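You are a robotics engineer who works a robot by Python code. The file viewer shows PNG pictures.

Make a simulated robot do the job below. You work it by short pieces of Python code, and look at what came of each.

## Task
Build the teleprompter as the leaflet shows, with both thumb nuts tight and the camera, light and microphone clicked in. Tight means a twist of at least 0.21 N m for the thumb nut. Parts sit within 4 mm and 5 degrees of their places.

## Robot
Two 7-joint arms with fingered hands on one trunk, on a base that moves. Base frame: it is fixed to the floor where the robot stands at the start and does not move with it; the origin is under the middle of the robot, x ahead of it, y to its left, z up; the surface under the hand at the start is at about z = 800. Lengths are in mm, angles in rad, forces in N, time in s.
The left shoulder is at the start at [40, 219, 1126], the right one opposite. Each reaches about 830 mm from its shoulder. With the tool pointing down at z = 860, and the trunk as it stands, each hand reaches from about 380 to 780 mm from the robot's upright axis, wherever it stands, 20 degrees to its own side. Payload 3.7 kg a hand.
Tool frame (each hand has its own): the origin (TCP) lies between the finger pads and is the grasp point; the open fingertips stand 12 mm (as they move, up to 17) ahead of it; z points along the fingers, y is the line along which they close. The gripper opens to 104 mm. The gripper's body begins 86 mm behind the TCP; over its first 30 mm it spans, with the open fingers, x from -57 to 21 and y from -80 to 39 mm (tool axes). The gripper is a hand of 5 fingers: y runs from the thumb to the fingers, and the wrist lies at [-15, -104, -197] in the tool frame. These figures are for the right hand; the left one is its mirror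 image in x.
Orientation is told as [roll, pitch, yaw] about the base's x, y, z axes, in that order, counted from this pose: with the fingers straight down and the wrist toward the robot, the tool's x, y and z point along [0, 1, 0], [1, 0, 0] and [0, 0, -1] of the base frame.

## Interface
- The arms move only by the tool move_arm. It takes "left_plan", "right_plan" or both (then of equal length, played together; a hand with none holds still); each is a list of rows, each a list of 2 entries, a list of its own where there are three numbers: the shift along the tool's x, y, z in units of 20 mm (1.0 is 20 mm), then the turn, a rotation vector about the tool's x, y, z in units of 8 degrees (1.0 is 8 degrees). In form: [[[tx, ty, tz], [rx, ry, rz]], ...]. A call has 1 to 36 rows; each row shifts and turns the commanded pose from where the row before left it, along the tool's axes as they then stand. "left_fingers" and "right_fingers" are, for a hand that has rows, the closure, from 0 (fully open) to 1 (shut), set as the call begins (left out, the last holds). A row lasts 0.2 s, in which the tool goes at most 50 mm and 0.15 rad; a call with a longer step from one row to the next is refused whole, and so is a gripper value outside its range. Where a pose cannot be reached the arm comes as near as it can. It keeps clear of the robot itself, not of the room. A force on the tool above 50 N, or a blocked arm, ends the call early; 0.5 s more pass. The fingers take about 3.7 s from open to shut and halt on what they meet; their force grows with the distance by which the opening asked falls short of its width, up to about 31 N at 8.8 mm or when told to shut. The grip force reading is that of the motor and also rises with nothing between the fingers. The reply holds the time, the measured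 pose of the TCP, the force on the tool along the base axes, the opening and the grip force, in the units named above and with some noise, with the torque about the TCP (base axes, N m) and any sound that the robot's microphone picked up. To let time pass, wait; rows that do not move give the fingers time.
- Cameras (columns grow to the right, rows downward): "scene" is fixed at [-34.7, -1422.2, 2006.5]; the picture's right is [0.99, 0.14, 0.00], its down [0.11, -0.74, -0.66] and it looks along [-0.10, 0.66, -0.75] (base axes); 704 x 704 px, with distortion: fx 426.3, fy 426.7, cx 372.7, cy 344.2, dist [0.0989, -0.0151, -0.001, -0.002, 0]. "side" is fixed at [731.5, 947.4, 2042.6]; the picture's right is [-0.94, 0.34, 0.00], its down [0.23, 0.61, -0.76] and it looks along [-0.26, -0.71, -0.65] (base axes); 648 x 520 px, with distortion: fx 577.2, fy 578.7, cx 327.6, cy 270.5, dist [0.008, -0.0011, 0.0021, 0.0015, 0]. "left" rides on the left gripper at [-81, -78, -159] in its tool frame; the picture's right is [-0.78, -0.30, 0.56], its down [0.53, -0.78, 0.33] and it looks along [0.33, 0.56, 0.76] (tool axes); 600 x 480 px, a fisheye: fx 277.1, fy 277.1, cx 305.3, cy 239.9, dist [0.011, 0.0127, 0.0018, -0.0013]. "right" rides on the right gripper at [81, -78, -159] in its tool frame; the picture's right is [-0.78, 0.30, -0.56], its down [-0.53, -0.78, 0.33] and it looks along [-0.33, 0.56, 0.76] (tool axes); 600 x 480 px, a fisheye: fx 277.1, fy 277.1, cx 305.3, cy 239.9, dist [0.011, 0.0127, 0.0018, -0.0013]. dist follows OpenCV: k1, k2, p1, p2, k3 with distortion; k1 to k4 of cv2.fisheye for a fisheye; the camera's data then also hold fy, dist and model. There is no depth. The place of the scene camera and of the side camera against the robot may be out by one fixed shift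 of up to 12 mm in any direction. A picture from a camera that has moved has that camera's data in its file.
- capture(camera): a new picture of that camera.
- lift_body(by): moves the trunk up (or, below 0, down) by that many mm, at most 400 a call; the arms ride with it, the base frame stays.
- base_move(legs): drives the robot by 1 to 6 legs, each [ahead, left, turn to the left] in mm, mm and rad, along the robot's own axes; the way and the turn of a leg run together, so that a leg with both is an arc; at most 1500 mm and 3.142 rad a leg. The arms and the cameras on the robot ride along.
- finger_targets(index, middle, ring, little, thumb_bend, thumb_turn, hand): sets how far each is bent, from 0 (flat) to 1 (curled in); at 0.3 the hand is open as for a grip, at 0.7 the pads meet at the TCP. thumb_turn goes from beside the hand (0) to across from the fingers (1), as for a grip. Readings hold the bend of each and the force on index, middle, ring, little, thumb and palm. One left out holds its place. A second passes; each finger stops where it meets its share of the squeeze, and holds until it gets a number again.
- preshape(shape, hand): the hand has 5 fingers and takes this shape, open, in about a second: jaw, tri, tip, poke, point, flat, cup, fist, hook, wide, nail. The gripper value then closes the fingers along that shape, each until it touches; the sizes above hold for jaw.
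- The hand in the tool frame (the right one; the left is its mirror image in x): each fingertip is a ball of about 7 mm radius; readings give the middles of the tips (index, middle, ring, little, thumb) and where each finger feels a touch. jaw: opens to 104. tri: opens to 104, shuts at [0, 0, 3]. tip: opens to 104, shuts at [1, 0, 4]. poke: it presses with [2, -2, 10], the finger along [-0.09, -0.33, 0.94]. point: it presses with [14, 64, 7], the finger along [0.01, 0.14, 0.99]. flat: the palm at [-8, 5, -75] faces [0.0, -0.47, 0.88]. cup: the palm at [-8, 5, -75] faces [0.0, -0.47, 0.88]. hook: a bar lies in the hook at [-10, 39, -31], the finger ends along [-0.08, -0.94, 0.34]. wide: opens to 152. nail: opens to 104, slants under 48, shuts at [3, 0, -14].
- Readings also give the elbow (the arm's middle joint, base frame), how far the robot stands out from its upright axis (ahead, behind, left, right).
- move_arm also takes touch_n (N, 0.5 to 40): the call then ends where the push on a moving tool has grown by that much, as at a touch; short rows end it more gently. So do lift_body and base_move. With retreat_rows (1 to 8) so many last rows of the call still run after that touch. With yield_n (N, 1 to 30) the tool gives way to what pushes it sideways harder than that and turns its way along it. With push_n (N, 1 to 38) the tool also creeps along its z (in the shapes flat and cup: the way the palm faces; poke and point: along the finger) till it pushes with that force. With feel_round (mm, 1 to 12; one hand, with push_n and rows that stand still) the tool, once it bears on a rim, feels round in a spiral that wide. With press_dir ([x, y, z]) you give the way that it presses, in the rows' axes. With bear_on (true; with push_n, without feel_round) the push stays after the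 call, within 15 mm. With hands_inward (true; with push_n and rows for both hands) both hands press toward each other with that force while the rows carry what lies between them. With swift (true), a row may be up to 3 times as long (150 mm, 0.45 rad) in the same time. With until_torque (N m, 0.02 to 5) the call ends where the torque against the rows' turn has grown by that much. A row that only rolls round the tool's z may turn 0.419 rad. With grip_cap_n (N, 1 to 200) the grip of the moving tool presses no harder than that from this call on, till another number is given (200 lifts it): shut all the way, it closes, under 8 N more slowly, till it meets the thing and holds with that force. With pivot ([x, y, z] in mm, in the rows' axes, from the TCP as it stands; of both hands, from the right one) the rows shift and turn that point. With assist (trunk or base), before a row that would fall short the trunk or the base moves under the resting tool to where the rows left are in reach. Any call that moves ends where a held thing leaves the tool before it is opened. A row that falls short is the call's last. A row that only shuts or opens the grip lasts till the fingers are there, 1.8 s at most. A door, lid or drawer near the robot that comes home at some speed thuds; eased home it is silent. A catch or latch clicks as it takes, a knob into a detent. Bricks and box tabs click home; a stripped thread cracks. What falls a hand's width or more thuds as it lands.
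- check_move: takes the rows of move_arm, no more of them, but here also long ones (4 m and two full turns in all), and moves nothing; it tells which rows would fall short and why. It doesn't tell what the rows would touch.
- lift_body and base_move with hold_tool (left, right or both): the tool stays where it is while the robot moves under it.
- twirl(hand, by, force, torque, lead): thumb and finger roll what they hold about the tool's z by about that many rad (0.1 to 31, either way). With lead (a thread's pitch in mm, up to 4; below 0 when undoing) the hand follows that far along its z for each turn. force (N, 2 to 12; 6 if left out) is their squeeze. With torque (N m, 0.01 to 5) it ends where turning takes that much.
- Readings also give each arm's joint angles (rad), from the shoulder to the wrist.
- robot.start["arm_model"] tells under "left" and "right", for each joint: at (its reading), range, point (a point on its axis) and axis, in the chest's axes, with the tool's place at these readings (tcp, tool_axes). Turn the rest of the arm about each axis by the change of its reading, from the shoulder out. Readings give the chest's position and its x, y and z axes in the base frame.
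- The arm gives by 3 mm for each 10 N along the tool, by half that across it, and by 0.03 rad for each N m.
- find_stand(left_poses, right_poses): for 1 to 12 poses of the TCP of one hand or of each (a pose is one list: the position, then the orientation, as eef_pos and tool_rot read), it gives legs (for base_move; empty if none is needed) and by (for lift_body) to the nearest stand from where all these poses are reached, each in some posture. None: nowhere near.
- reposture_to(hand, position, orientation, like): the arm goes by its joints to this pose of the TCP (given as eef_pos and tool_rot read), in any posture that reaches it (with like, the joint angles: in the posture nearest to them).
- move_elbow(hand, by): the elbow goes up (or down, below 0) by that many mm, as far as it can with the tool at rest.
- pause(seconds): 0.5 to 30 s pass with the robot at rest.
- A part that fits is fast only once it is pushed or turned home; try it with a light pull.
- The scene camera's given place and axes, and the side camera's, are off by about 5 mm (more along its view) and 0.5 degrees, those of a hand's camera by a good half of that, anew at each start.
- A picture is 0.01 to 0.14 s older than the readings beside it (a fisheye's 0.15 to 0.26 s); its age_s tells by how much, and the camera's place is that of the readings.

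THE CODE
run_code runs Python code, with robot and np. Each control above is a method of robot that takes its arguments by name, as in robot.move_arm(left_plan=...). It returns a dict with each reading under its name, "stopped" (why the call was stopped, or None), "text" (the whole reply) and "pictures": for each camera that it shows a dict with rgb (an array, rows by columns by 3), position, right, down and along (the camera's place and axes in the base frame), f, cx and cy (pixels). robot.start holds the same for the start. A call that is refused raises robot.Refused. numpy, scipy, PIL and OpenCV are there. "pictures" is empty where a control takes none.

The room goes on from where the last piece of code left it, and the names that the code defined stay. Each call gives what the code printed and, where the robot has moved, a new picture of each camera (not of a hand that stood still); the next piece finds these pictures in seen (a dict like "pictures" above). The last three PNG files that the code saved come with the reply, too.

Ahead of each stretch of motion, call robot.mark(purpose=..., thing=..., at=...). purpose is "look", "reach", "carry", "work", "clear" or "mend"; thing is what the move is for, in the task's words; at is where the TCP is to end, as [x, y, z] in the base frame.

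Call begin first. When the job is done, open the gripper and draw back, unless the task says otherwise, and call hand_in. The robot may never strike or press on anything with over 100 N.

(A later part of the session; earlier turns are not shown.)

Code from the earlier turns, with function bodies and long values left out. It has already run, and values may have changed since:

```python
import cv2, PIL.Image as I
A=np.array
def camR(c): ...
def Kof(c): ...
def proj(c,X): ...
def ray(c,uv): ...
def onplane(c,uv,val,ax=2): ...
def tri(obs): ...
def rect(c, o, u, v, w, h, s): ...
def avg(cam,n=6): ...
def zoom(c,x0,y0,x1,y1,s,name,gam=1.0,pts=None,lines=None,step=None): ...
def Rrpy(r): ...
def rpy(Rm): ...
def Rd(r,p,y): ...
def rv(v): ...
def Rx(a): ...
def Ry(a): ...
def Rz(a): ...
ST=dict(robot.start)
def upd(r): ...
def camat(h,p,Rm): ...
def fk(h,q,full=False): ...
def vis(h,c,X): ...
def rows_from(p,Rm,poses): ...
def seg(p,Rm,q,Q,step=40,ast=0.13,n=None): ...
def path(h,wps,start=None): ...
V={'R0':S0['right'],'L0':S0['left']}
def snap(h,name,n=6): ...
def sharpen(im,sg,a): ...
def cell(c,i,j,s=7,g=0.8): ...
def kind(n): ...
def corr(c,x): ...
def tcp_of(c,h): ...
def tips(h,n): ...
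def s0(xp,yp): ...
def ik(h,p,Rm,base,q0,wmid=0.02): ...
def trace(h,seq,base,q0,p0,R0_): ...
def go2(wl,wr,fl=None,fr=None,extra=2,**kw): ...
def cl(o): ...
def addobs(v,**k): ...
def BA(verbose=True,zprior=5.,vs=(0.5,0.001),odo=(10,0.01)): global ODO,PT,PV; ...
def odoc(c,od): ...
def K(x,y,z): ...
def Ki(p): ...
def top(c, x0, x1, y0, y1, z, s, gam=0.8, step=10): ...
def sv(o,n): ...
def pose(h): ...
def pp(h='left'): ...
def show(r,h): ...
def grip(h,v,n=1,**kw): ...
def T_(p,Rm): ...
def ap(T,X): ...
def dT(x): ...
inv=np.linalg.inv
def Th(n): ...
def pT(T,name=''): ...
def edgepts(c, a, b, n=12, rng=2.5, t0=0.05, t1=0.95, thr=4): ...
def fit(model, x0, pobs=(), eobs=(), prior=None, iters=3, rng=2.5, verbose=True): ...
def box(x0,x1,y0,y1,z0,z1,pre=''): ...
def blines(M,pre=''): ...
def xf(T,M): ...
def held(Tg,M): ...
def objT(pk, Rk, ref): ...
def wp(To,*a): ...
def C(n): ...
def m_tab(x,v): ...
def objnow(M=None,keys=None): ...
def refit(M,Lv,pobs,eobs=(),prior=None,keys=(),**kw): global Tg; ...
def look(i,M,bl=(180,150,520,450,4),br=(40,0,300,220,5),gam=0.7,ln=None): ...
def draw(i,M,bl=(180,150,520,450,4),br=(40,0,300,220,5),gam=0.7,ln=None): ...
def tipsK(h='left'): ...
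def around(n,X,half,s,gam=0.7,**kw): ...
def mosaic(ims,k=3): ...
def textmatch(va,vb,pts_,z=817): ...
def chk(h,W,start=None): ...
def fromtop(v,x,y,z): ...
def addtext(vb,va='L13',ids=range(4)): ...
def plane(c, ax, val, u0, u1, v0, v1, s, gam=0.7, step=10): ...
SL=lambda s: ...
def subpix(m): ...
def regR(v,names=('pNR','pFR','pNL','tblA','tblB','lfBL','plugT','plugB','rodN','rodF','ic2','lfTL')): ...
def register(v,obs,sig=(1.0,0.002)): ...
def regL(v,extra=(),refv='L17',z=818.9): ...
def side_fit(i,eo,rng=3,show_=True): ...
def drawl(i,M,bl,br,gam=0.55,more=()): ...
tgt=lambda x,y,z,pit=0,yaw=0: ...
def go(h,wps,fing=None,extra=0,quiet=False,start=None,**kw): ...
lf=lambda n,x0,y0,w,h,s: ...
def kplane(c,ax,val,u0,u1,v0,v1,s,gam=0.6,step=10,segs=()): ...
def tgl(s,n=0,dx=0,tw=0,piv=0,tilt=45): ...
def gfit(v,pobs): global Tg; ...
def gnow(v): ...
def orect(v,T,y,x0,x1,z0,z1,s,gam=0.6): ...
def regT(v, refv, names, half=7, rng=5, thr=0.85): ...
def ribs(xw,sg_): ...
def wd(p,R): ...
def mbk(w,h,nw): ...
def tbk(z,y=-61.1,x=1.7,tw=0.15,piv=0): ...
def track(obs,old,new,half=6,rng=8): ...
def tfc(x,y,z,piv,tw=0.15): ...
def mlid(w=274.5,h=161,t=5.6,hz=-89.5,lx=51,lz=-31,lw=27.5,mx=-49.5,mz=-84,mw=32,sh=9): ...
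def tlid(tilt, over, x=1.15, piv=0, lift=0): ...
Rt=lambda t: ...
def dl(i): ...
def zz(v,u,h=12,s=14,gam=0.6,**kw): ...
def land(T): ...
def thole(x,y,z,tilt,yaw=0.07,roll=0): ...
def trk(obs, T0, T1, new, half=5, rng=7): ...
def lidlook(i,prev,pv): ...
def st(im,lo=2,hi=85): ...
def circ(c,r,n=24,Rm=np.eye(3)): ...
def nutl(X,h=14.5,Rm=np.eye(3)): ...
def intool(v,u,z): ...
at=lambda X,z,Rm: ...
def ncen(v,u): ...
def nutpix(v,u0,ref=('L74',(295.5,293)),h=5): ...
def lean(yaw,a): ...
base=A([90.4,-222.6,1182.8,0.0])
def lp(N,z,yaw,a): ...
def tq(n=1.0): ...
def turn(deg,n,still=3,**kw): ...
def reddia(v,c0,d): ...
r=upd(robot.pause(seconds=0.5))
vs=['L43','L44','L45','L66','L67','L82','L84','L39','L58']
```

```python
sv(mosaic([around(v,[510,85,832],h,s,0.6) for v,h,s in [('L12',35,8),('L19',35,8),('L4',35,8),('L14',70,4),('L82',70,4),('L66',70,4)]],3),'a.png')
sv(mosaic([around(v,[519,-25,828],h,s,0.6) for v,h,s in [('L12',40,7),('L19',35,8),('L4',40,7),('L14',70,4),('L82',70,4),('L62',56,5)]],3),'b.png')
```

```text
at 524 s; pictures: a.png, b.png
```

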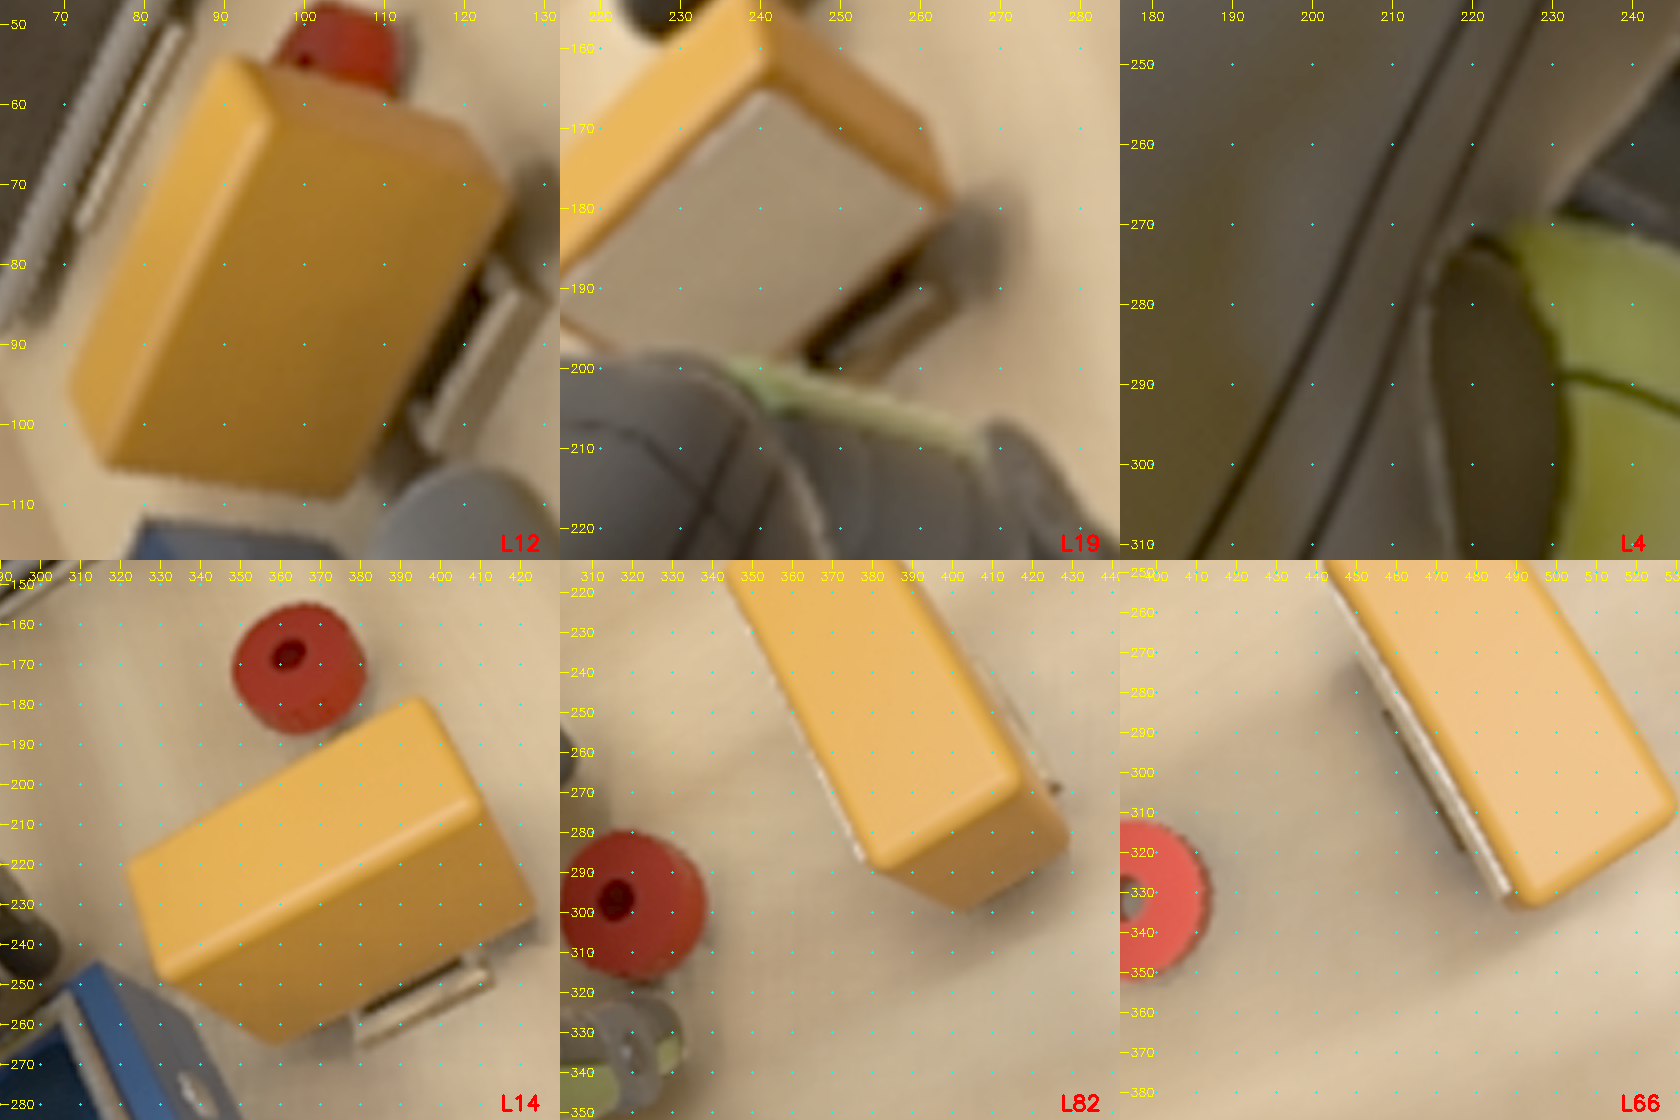

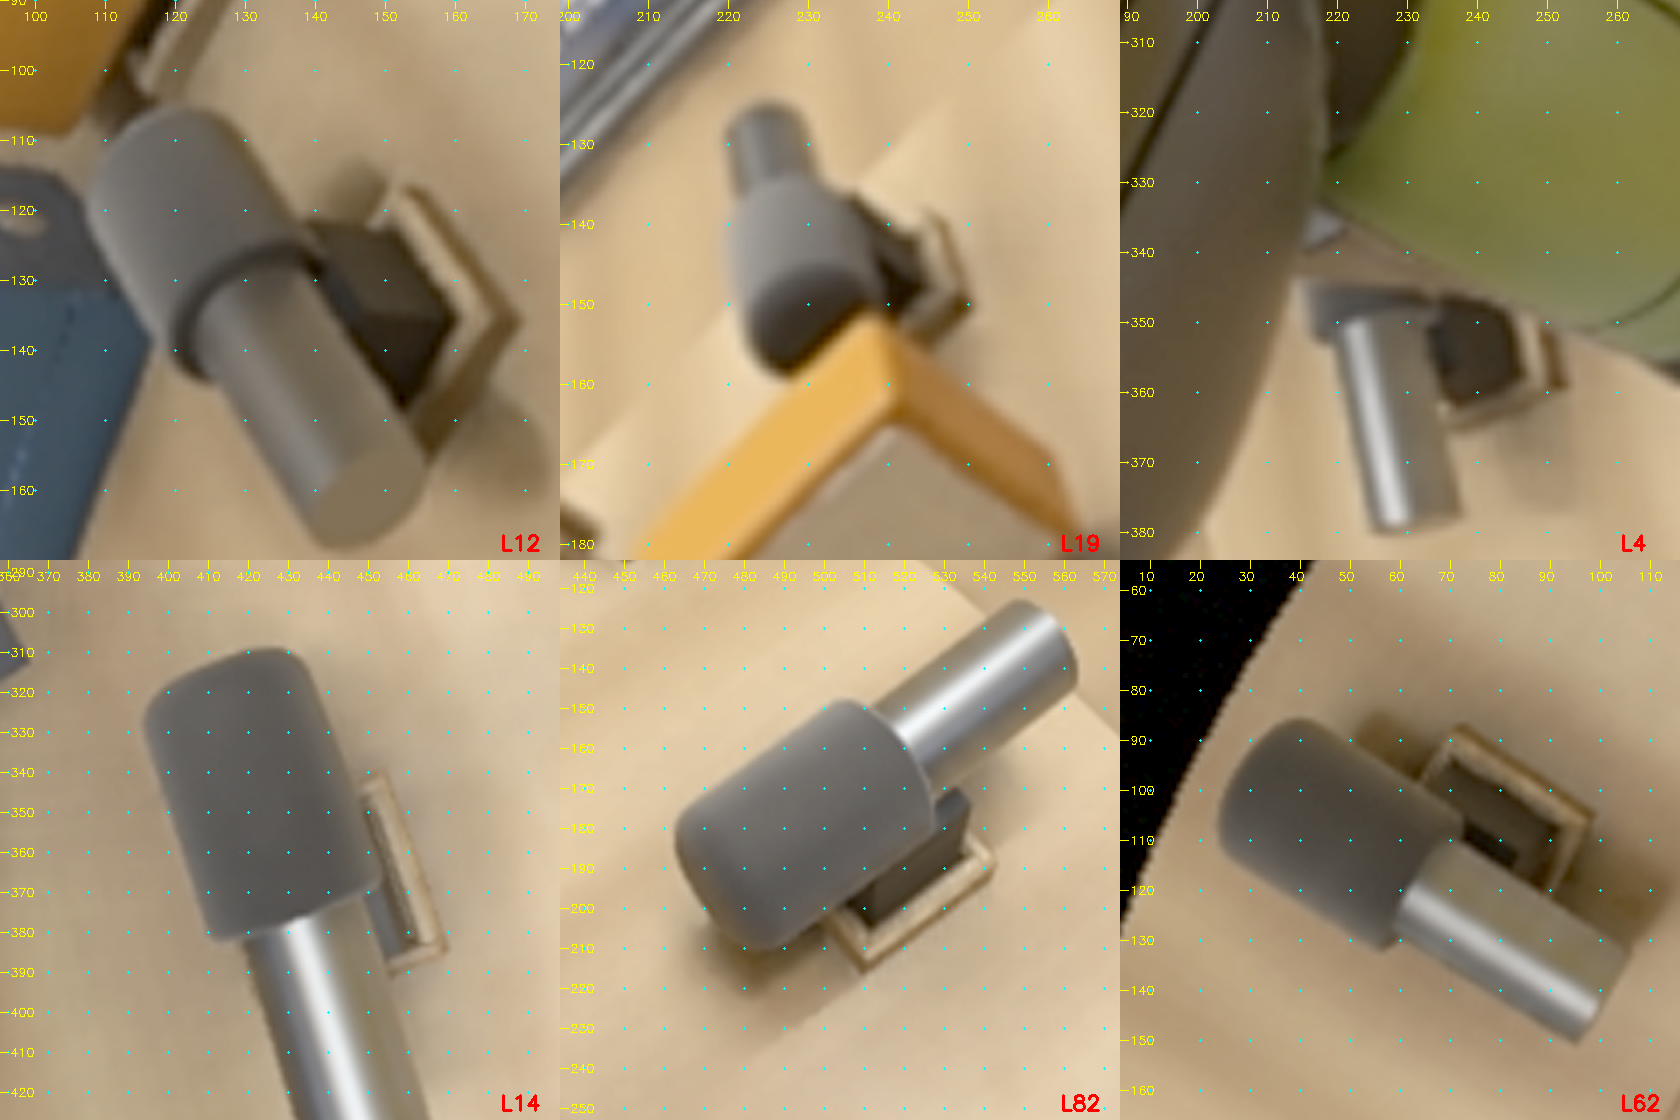

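```python
for v,us,z in [('L14',[(321,220),(395,177),(411.5,205),(331,249.5)],858),('L14',[(424.5,240),(358,266)],820),('L14',[(378.5,259),(412,244.5)],811),('L14',[(380.5,265.5),(414,250)],808),('L82',[(380,290),(418,268)],858),('L66',[(493,335),(531,311)],858),('L66',[(457,284),(476,320)],808),('L12',[(90,53.5),(96.5,62),(75,105.5),(70,96)],858),('L12',[(125.5,71),(104.5,109.5)],820)]:
    print(v,z,[onplane(C(v),u,z)[:2].round(1).tolist() for u in us])
print('mic holder')
for v,us,z in [('L82',[(510.5,216),(543,191)],808),('L82',[(510,211),(543,186)],811),('L14',[(454,339.5),(470,385.5)],808),('L62',[(72.5,87),(99,105)],808),('L12',[(155,117),(169.5,135.5)],808),('L44',[(465.5,168)],808)]:
    print(v,z,[onplane(C(v),u,z)[:2].round(1).tolist() for u in us])
```

```text
L14 858 [[489.3, 79.3], [546.2, 79.9], [546.9, 56.5], [490.0, 55.4]]
L14 820 [[543.8, 48.9], [491.7, 53.8]]
L14 811 [[506.1, 55.5], [533.8, 53.9]]
L14 808 [[505.2, 51.2], [533.3, 50.5]]
L82 858 [[494.3, 76.8], [494.0, 53.1]]
L66 858 [[491.3, 74.5], [491.2, 51.4]]
L66 808 [[534.7, 76.5], [505.5, 77.0]]
L12 858 [[541.1, 88.0], [543.1, 62.2], [485.8, 63.3], [484.2, 87.0]]
L12 820 [[544.1, 58.1], [489.6, 57.4]]
mic holder
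L82 808 [[504.8, -20.2], [505.3, -52.6]]
L82 811 [[507.0, -21.2], [507.2, -53.8]]
L14 808 [[535.8, -19.9], [536.0, -52.5]]
L62 808 [[535.1, -19.6], [535.1, -51.1]]
L12 808 [[534.7, -18.7], [536.0, -51.6]]
L44 808 [[536.2, -19.2]]
at 524 s; pictures: none, as the robot has not moved
```

```python
def lightM(L,W,zb,zt,f=19,ho=28,hh=3.5):
    return {**box(-L/2,L/2,-W/2,W/2,zb,zt,'b'),**box(-f/2,f/2,-f/2,f/2,0,zb,'f')}
def lmodel(x,v): return xf(T_([x[0],x[1],808],Rz(x[2])),lightM(*x[3:7]))
pobs=[('L14','b-++',(321,220)),('L14','b+++',(395,177)),('L14','b+-+',(411.5,205)),('L14','b--+',(331,249.5)),('L14','b+--',(424.5,231)),('L14','b---',(358,266)),
('L82','b-++',(380,290)),('L82','b--+',(418,268)),('L82','b-+-',(403,300)),('L82','b---',(430,284)),('L66','b-++',(493,335)),('L66','b--+',(531,311)),
('L12','b+++',(90,53.5)),('L12','b+-+',(96.5,62)),('L12','b--+',(75,105.5)),('L12','b-++',(70,96)),('L12','b+--',(125.5,71)),('L12','b---',(104.5,109.5)),
('L44','b+++',(536.5,224)),('L44','b-++',(581,170)),('L44','b++-',(534,238))]
xl=fit(lmodel,[519,65,0,56,23,12,54],pobs=pobs); print(xl)
M=lmodel(xl,0)
sv(mosaic([around(v,[519,65,835],h,s,0.6,lines=blines(M,'b')+blines(M,'f')) for v,h,s in [('L12',40,7),('L19',40,7),('L44',56,5),('L14',70,4),('L82',70,4),('L66',70,4)]],3),'a.png')
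```

```text
pt res [0.6, 0.0, 0.5, 0.5, 0.3, 0.4, 1.5, 0.3, 2.4, 1.0, 1.3, 1.8, 1.1, 0.6, 0.4, 1.2, 0.8, 0.3, 0.8, 3.1, 0.9]
sd [0.067, 0.08, 0.143, 0.133, 0.132, 0.288, 0.155]
[519.23  64.46   0.9   54.5   22.52  14.58  55.14]
at 524 s; pictures: a.png
```

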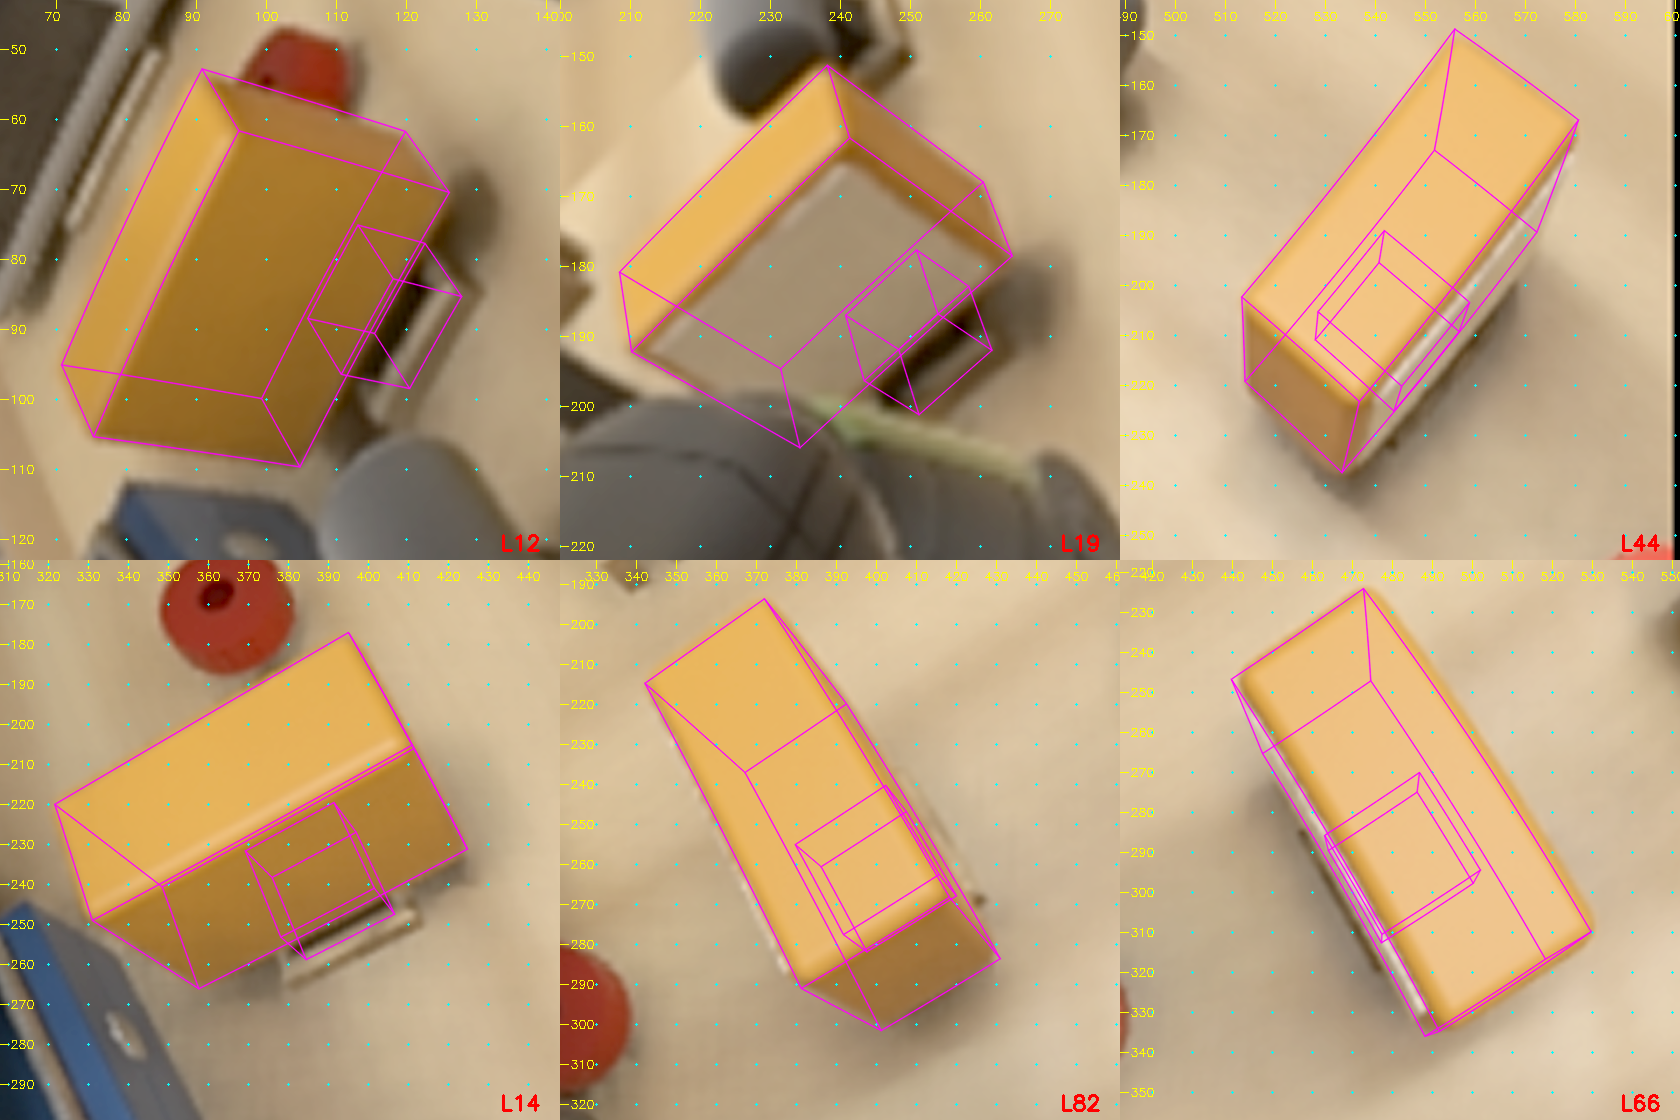

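```python
snap('left','L97'); snap('right','R97')
LM=lightM(54.6,22.6,14.5,55.1,18.4)
qq=A(ST['left_joint angles']); pa,Ra=pose('left')
print(K([51.5,57.7,968]),K([-48.6,6.7,968]))
R90_=Rd(0,0,-89.4)
trace('left',[('up',pa+[0,0,30],Ra),('via',[620,-150,1010],lean(-115,25)),('pre',[519,64,900],R90_),('grasp',[519,64,845],R90_),('up',[519,40,930],R90_),('via',[570,-140,1040],R90_),('hov',[607,-266,1025],R90_),('in',[607,-266,998],R90_),('out',[607,-266,1050],R90_),('mic',[520,-30,840],Rd(0,0,0)),('mics',[507,-318,1020],Rd(0,0,0))],base,qq,pa,Ra)
print(C('R97')['position'],proj(C('R97'),[607,-266,968]),proj(C('R97'),[507,-318,968]))
```

```text
Traceback (most recent call last):
  File "code167", line 4, in <module>
    print(K([51.5,57.7,968]),K([-48.6,6.7,968]))
          ~^^^^^^^^^^^^^^^^^
TypeError: K() missing 2 required positional arguments: 'y' and 'z'
at 524 s; pictures: none, as the robot has not moved
```

```python
print(K(51.5,57.7,968),K(-48.6,6.7,968))
R90_=Rd(0,0,-89.4)
trace('left',[('up',pa+[0,0,30],Ra),('via',[620,-150,1010],lean(-115,25)),('pre',[519,64,900],R90_),('grasp',[519,64,845],R90_),('up',[519,40,930],R90_),('via',[570,-140,1040],R90_),('hov',[607,-266,1025],R90_),('in',[607,-266,998],R90_),('out',[607,-266,1050],R90_),('mic',[520,-30,840],Rd(0,0,0)),('mics',[507,-318,1020],Rd(0,0,0))],base,qq,pa,Ra)
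print(C('R97')['position'],proj(C('R97'),[607,-266,968]),proj(C('R97'),[507,-318,968]))
ims=[]
for v in ['L94','L95','L96','L97','L80','L85']:
    o=plane(C(v),2,967.7,582,632,-292,-242,8); cv2.putText(o,v,(330,390),0,0.7,(255,0,0),2); ims.append(o)
for v in ['L94','L95','L90','L89','L93','R97']:
    o=plane(C(v),2,967.7,482,532,-344,-294,8); cv2.putText(o,v,(330,390),0,0.7,(255,0,0),2); ims.append(o)
sv(mosaic(ims,4),'a.png')
```

```text
[ 605.19 -267.85  968.  ] [ 505.54 -319.72  968.  ]
up           [ 1.46  0.19 -1.49  0.95 -0.81  0.98  0.92] err 0.0 0.0 worst 0.0 margin 0.59 elbow [ 442.   37. 1151.]
via          [ 1.48  0.66 -1.4   1.5  -1.15  1.09  1.72] err 0.0 0.0 worst 0.0 margin 0.91 elbow [ 390.  176. 1165.]
pre          [ 1.23  1.16 -1.4   1.63 -1.09  1.18  1.88] err 0.0 0.0 worst 0.0 margin 0.82 elbow [ 265.  280. 1139.]
grasp        [ 1.07  1.12 -1.35  1.56 -1.14  1.12  1.8 ] err 0.0 0.0 worst 0.0 margin 0.89 elbow [ 268.  273. 1113.]
up           [ 1.34  1.15 -1.45  1.69 -1.09  1.19  1.98] err 0.0 0.0 worst 0.0 margin 0.82 elbow [ 273.  278. 1151.]
via          [ 1.79  0.67 -1.73  1.57 -0.95  1.07  2.34] err 0.0 0.0 worst 0.0 margin 0.66 elbow [ 383.  178. 1239.]
hov          [ 1.77  0.27 -1.77  1.24 -0.91  0.99  2.38] err 0.0 0.0 worst 0.0 margin 0.62 elbow [ 433.   64. 1240.]
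in           [ 1.71  0.28 -1.76  1.25 -0.96  0.96  2.38] err 0.0 0.0 worst 0.0 margin 0.63 elbow [ 436.   65. 1222.]
out          [ 1.82  0.27 -1.78  1.23 -0.87  1.02  2.38] err 0.0 0.0 worst 0.0 margin 0.62 elbow [ 430.   62. 1256.]
mic          [ 1.01  0.98 -1.46  2.16  0.48 -1.25  1.34] err 0.0 0.0 worst 22.8 margin 0.35 elbow [ 294.  248. 1081.]
mics         [ 1.93  0.01 -1.78  1.81  1.24 -1.44  1.86] err 0.0 0.0 worst 0.0 margin 0.41 elbow [ 427.  -20. 1291.]
[ 394.46 -562.08 1115.93] [[212.9   -0.26]] [[148.25  20.68]]
at 524 s; pictures: a.png
```

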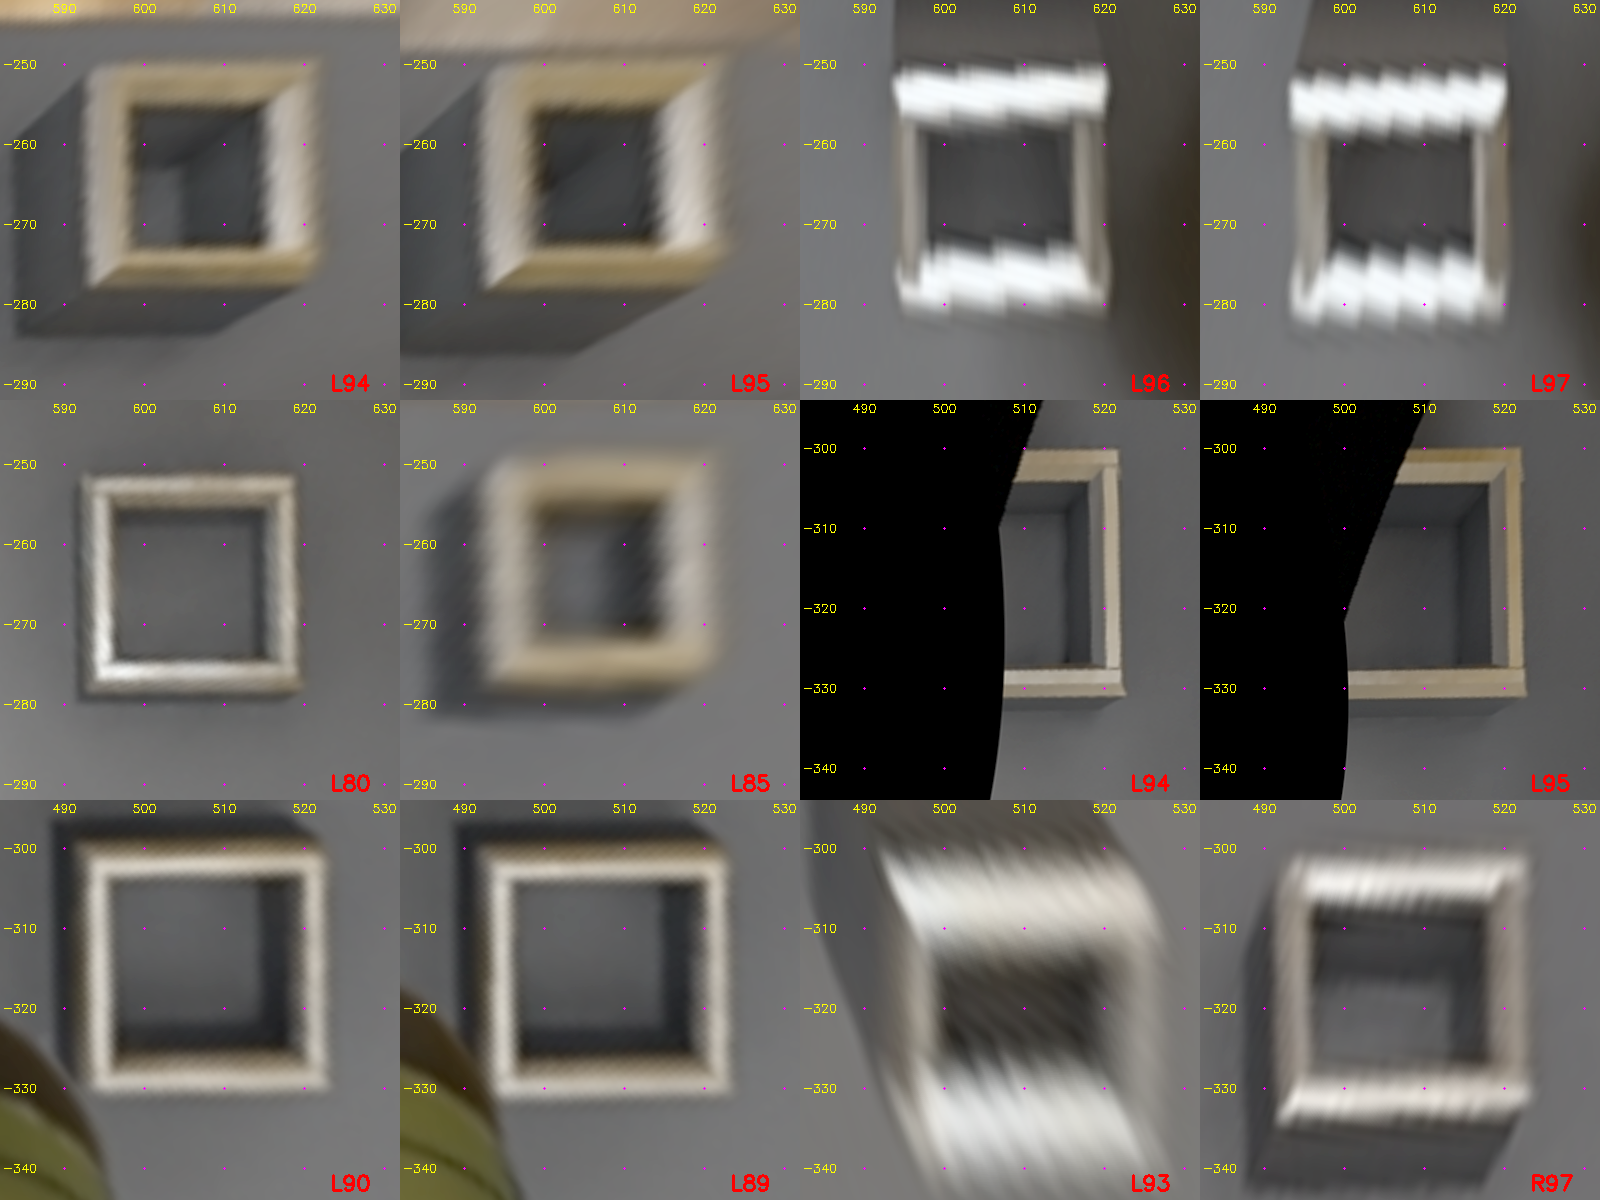

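```python
robot.mark(purpose="clear",thing="far thumb nut",at=[675,-305,1005])
r=grip('left',cl(44),3)
pa,Ra=pose('left')
r=go('left',[(pa+[0,0,20],Ra,10,0.1),(pa+[-10,20,38],lean(-132,42),25,0.14)])
robot.mark(purpose="reach",thing="light",at=[519,64,845])
r=upd(robot.preshape(shape='tri',hand='left')); print(ST['left_fingertips'])
r=go('left',[([600,-130,1005],lean(-108,20),45,0.14),([530,35,935],R90_,45,0.14),([519.3,64.3,890],R90_,25,0.14)],fing=cl(48),extra=3)
snap('left','L98'); print(ST['left_fingertips'],ST['left_joint angles'],V['L98']['pose'][0])
M=lmodel(xl,0)
sv(around('L98',[519,65,850],80,5,0.6,lines=blines(M,'b')+blines(M,'f')),'a.png')
```

```text
t 526.5 stop None | pos [ 683.4 -320.3  972.4] rpy [  47.78   -0.17 -137.8 ] F [ 0.25 -0.03  1.09] T [ 0.02 -0.03 -0.05] open 43.3 grip 0.0 ff [0.  0.  0.  0.  0.1 0.1]
t 527.8 stop None | pos [ 674.4 -299.8 1010.5] rpy [  42.     -0.11 -132.07] F [-0.3  0.2  1.1] T [-0.02 -0.02 -0.01] open 42.2 grip 0.0 ff [0.1 0.1 0.  0.  0.1 0. ]
[[-8.5, 57.5, 2.9], [8.5, 53.2, 3.6], [25.7, -7.0, -56.5], [36.1, -7.7, -62.0], [0.5, -58.7, 1.1]]
t 532.9 stop None | pos [518.9  63.8 888.3] rpy [  0.11   0.11 -89.55] F [-0.04 -0.07 -0.08] T [-0.02  0.    0.04] open 47.0 grip 0.1 ff [0.  0.  0.  0.1 0.1 0.1]
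[[-9.4, 31.5, 3.8], [8.9, 30.5, 3.9], [25.7, -7.0, -56.5], [36.1, -7.7, -62.0], [0.1, -32.3, 2.9]] [1.777, 1.098, -2.176, 1.62, -0.777, 0.944, 1.679] [519.52  63.85 890.76]
at 533 s; pictures: scene, left, side, a.png
```

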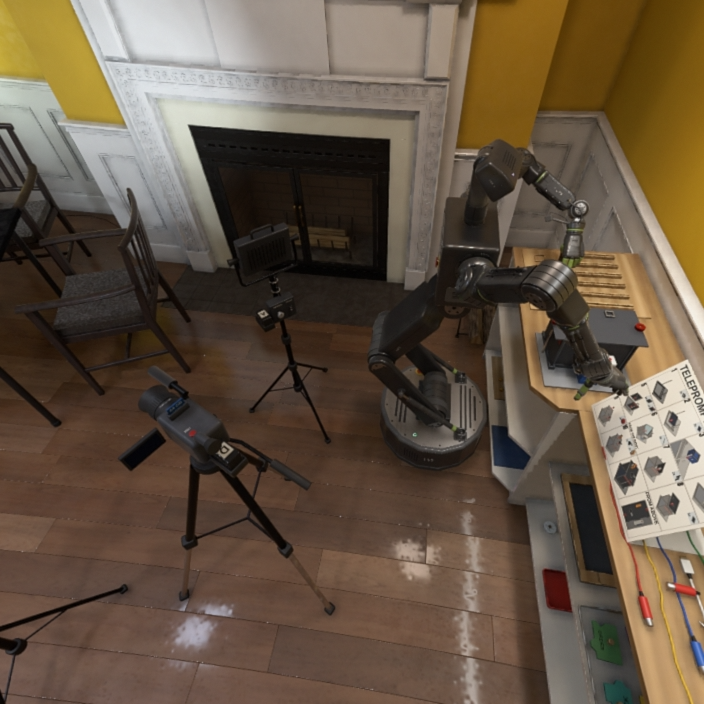

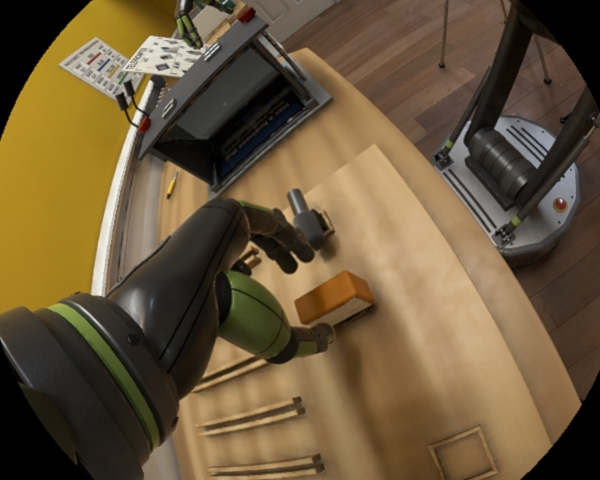

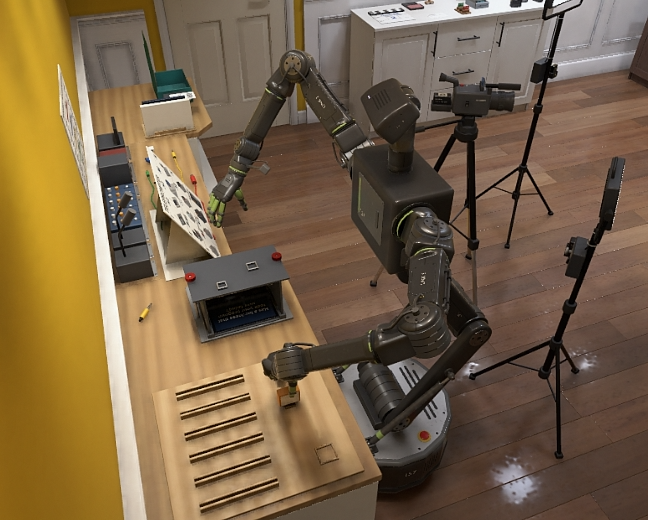

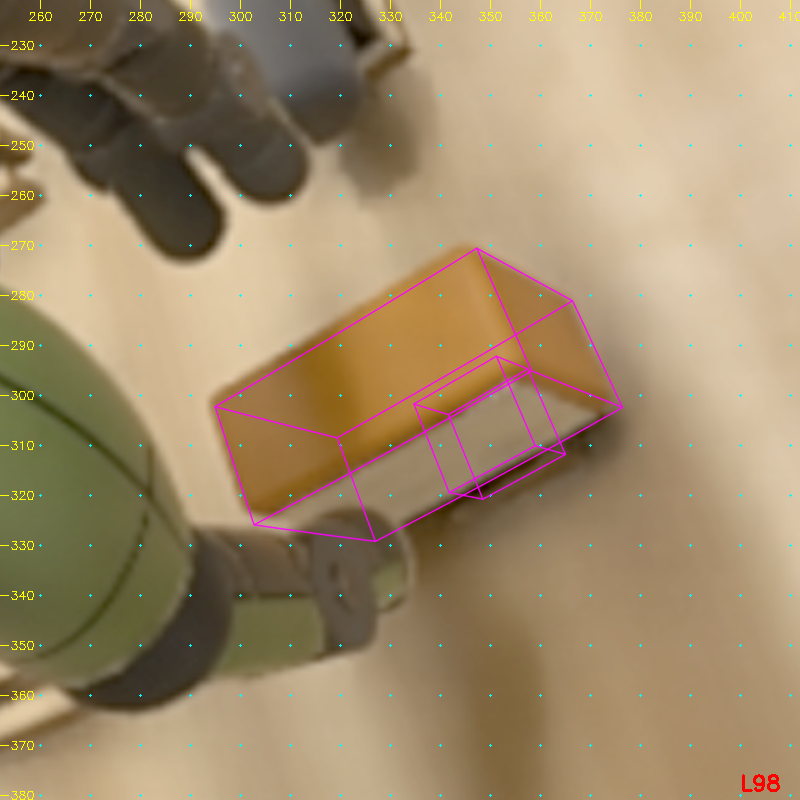

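```python
r=go('left',[([519.8,64.2,847],R90_,12,0.14)],extra=1,start='L98',fing=cl(40))
r=grip('left',1.0,3,grip_cap_n=200)
if r['left_grip_force']<28: r=grip('left',1.0,2)
snap('left','L99'); print(ST['left_fingertips'],V['L99']['pose'][0])
sv(around('L99',[519,65,845],70,7,0.6,lines=blines(M,'b')+blines(M,'f')),'a.png')
```

```text
t 534.1 stop None | pos [519.   64.7 846.6] rpy [  0.06   0.   -89.55] F [0.  1.1 0.3] T [-0.04 -0.01  0.  ] open 38.9 grip 0.0 ff [0.1 0.  0.  0.  0.1 0.1]
t 536.1 stop None | pos [519.2  64.2 848.3] rpy [  0.17   0.06 -89.32] F [ 0.41 -0.68  0.08] T [-0.02 -0.03  0.06] open 13.8 grip 31.2 ff [14.3 16.4  0.1  0.  29.8  0. ]
    left_touch: [[-9.6, 9.9, 4.9], [4.8, 12.0, 2.7], -, -, [-0.9, -12.5, 3.3]]
[[-11.5, 13.1, 4.1], [5.2, 16.2, 2.9], [23.5, -6.9, -63.8], [36.6, -6.9, -68.9], [0.2, -16.3, 3.2]] [519.18  64.38 847.18]
at 536 s; pictures: scene, left, side, a.png
```

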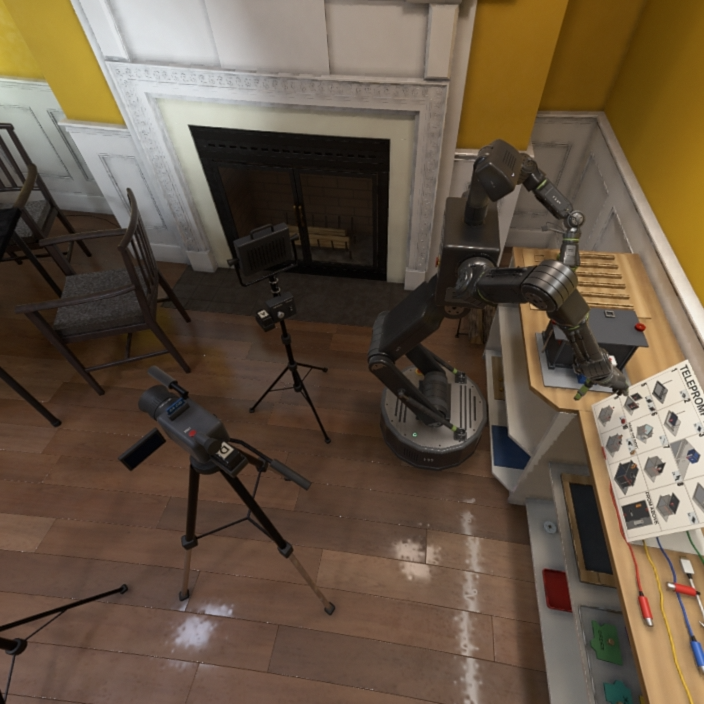

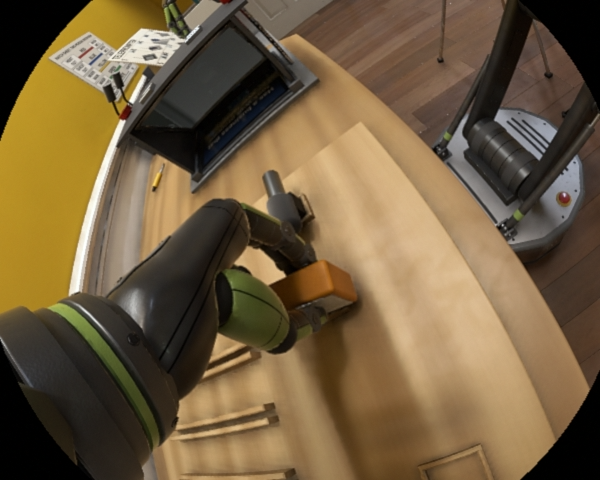

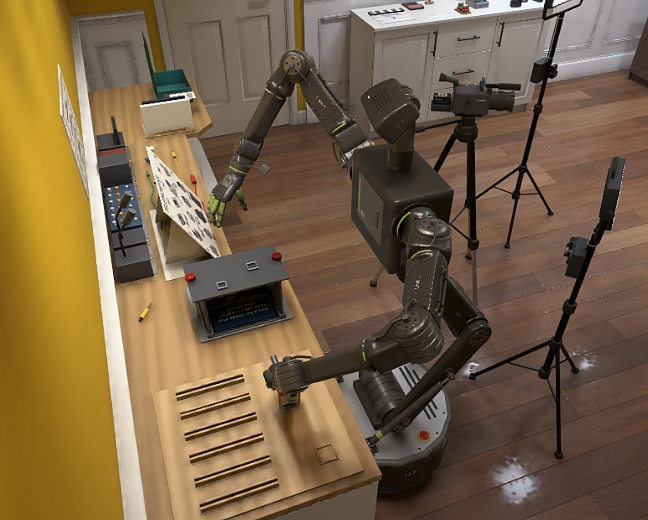

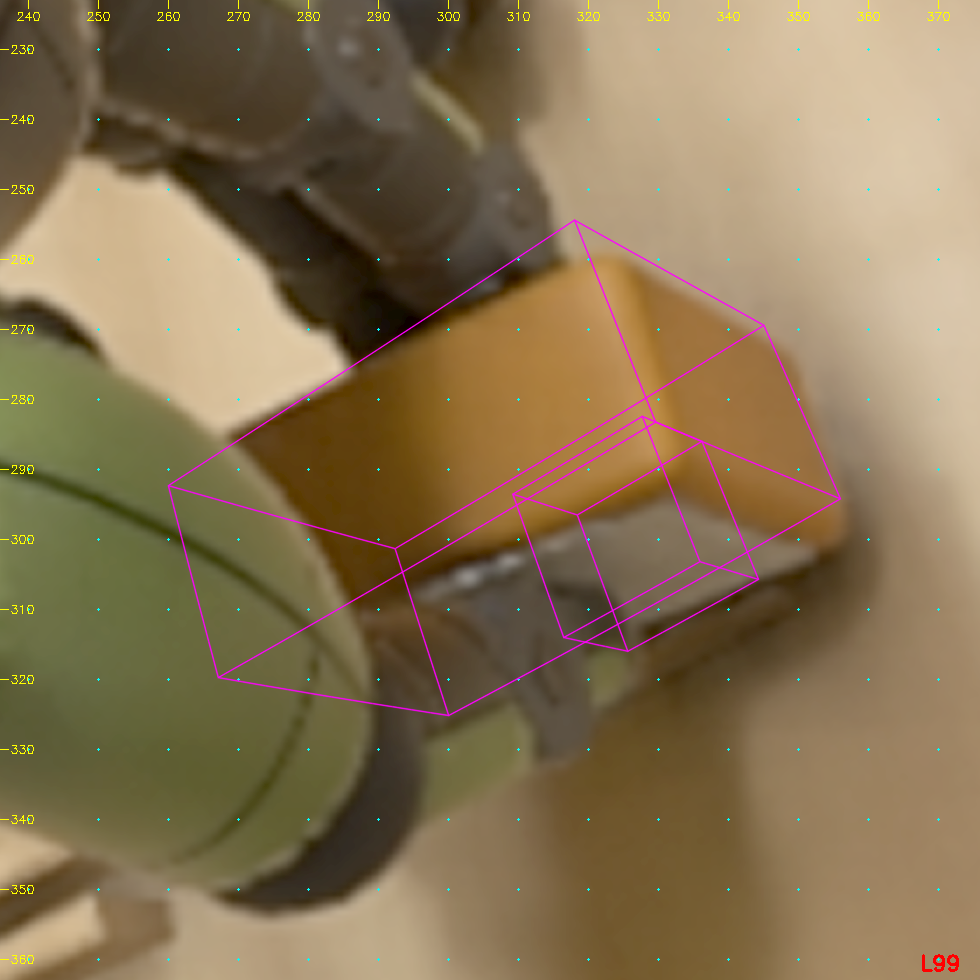

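```python
robot.mark(purpose="carry",thing="light",at=[607,-265,1001])
Tg=inv(Th('L99'))@T_([xl[0],xl[1],808],Rz(xl[2]-8))
pa,Ra=V['L99']['pose']
r=go('left',[(pa+[0,0,12],Ra,6,0.14),(pa+[5,-10,70],Ra,25,0.14),([560,-90,1020],Rd(0,0,-84),45,0.14),([595,-215,1040],Rd(0,0,-81),45,0.14),([607,-265,1025],Rd(0,0,-81),20,0.14)],extra=3,start='L99')
snap('left','L100'); snap('right','R100'); print(ST['left_fingertips'],V['L100']['pose'][0])
M=xf(Th('L100')@Tg,LM)
sv(np.hstack([around('L100',[607,-265,1010],60,7,0.6,lines=blines(M,'b')+blines(M,'f')),around('L100',[607,-265,1010],60,7,0.6)]),'a.png')
```

```text
t 541.4 stop None | pos [ 606.1 -263.9 1022. ] rpy [ -0.17   0.29 -81.02] F [ 0.05  0.05 -0.36] T [ 0.02 -0.03  0.  ] open 13.4 grip 30.2 ff [16.8 12.9  0.   0.  29.7  0.1]
    left_touch: [[-9.9, 9.8, 4.2], [9.6, 11.8, 4.0], -, -, [-0.9, -13.8, 2.8]]
[[-9.8, 13.2, 4.3], [8.1, 15.5, 4.4], [24.4, -5.0, -65.0], [36.8, -5.3, -70.4], [-0.2, -17.9, 2.8]] [ 606.05 -264.23 1022.14]
at 541 s; pictures: scene, left, side, a.png
```

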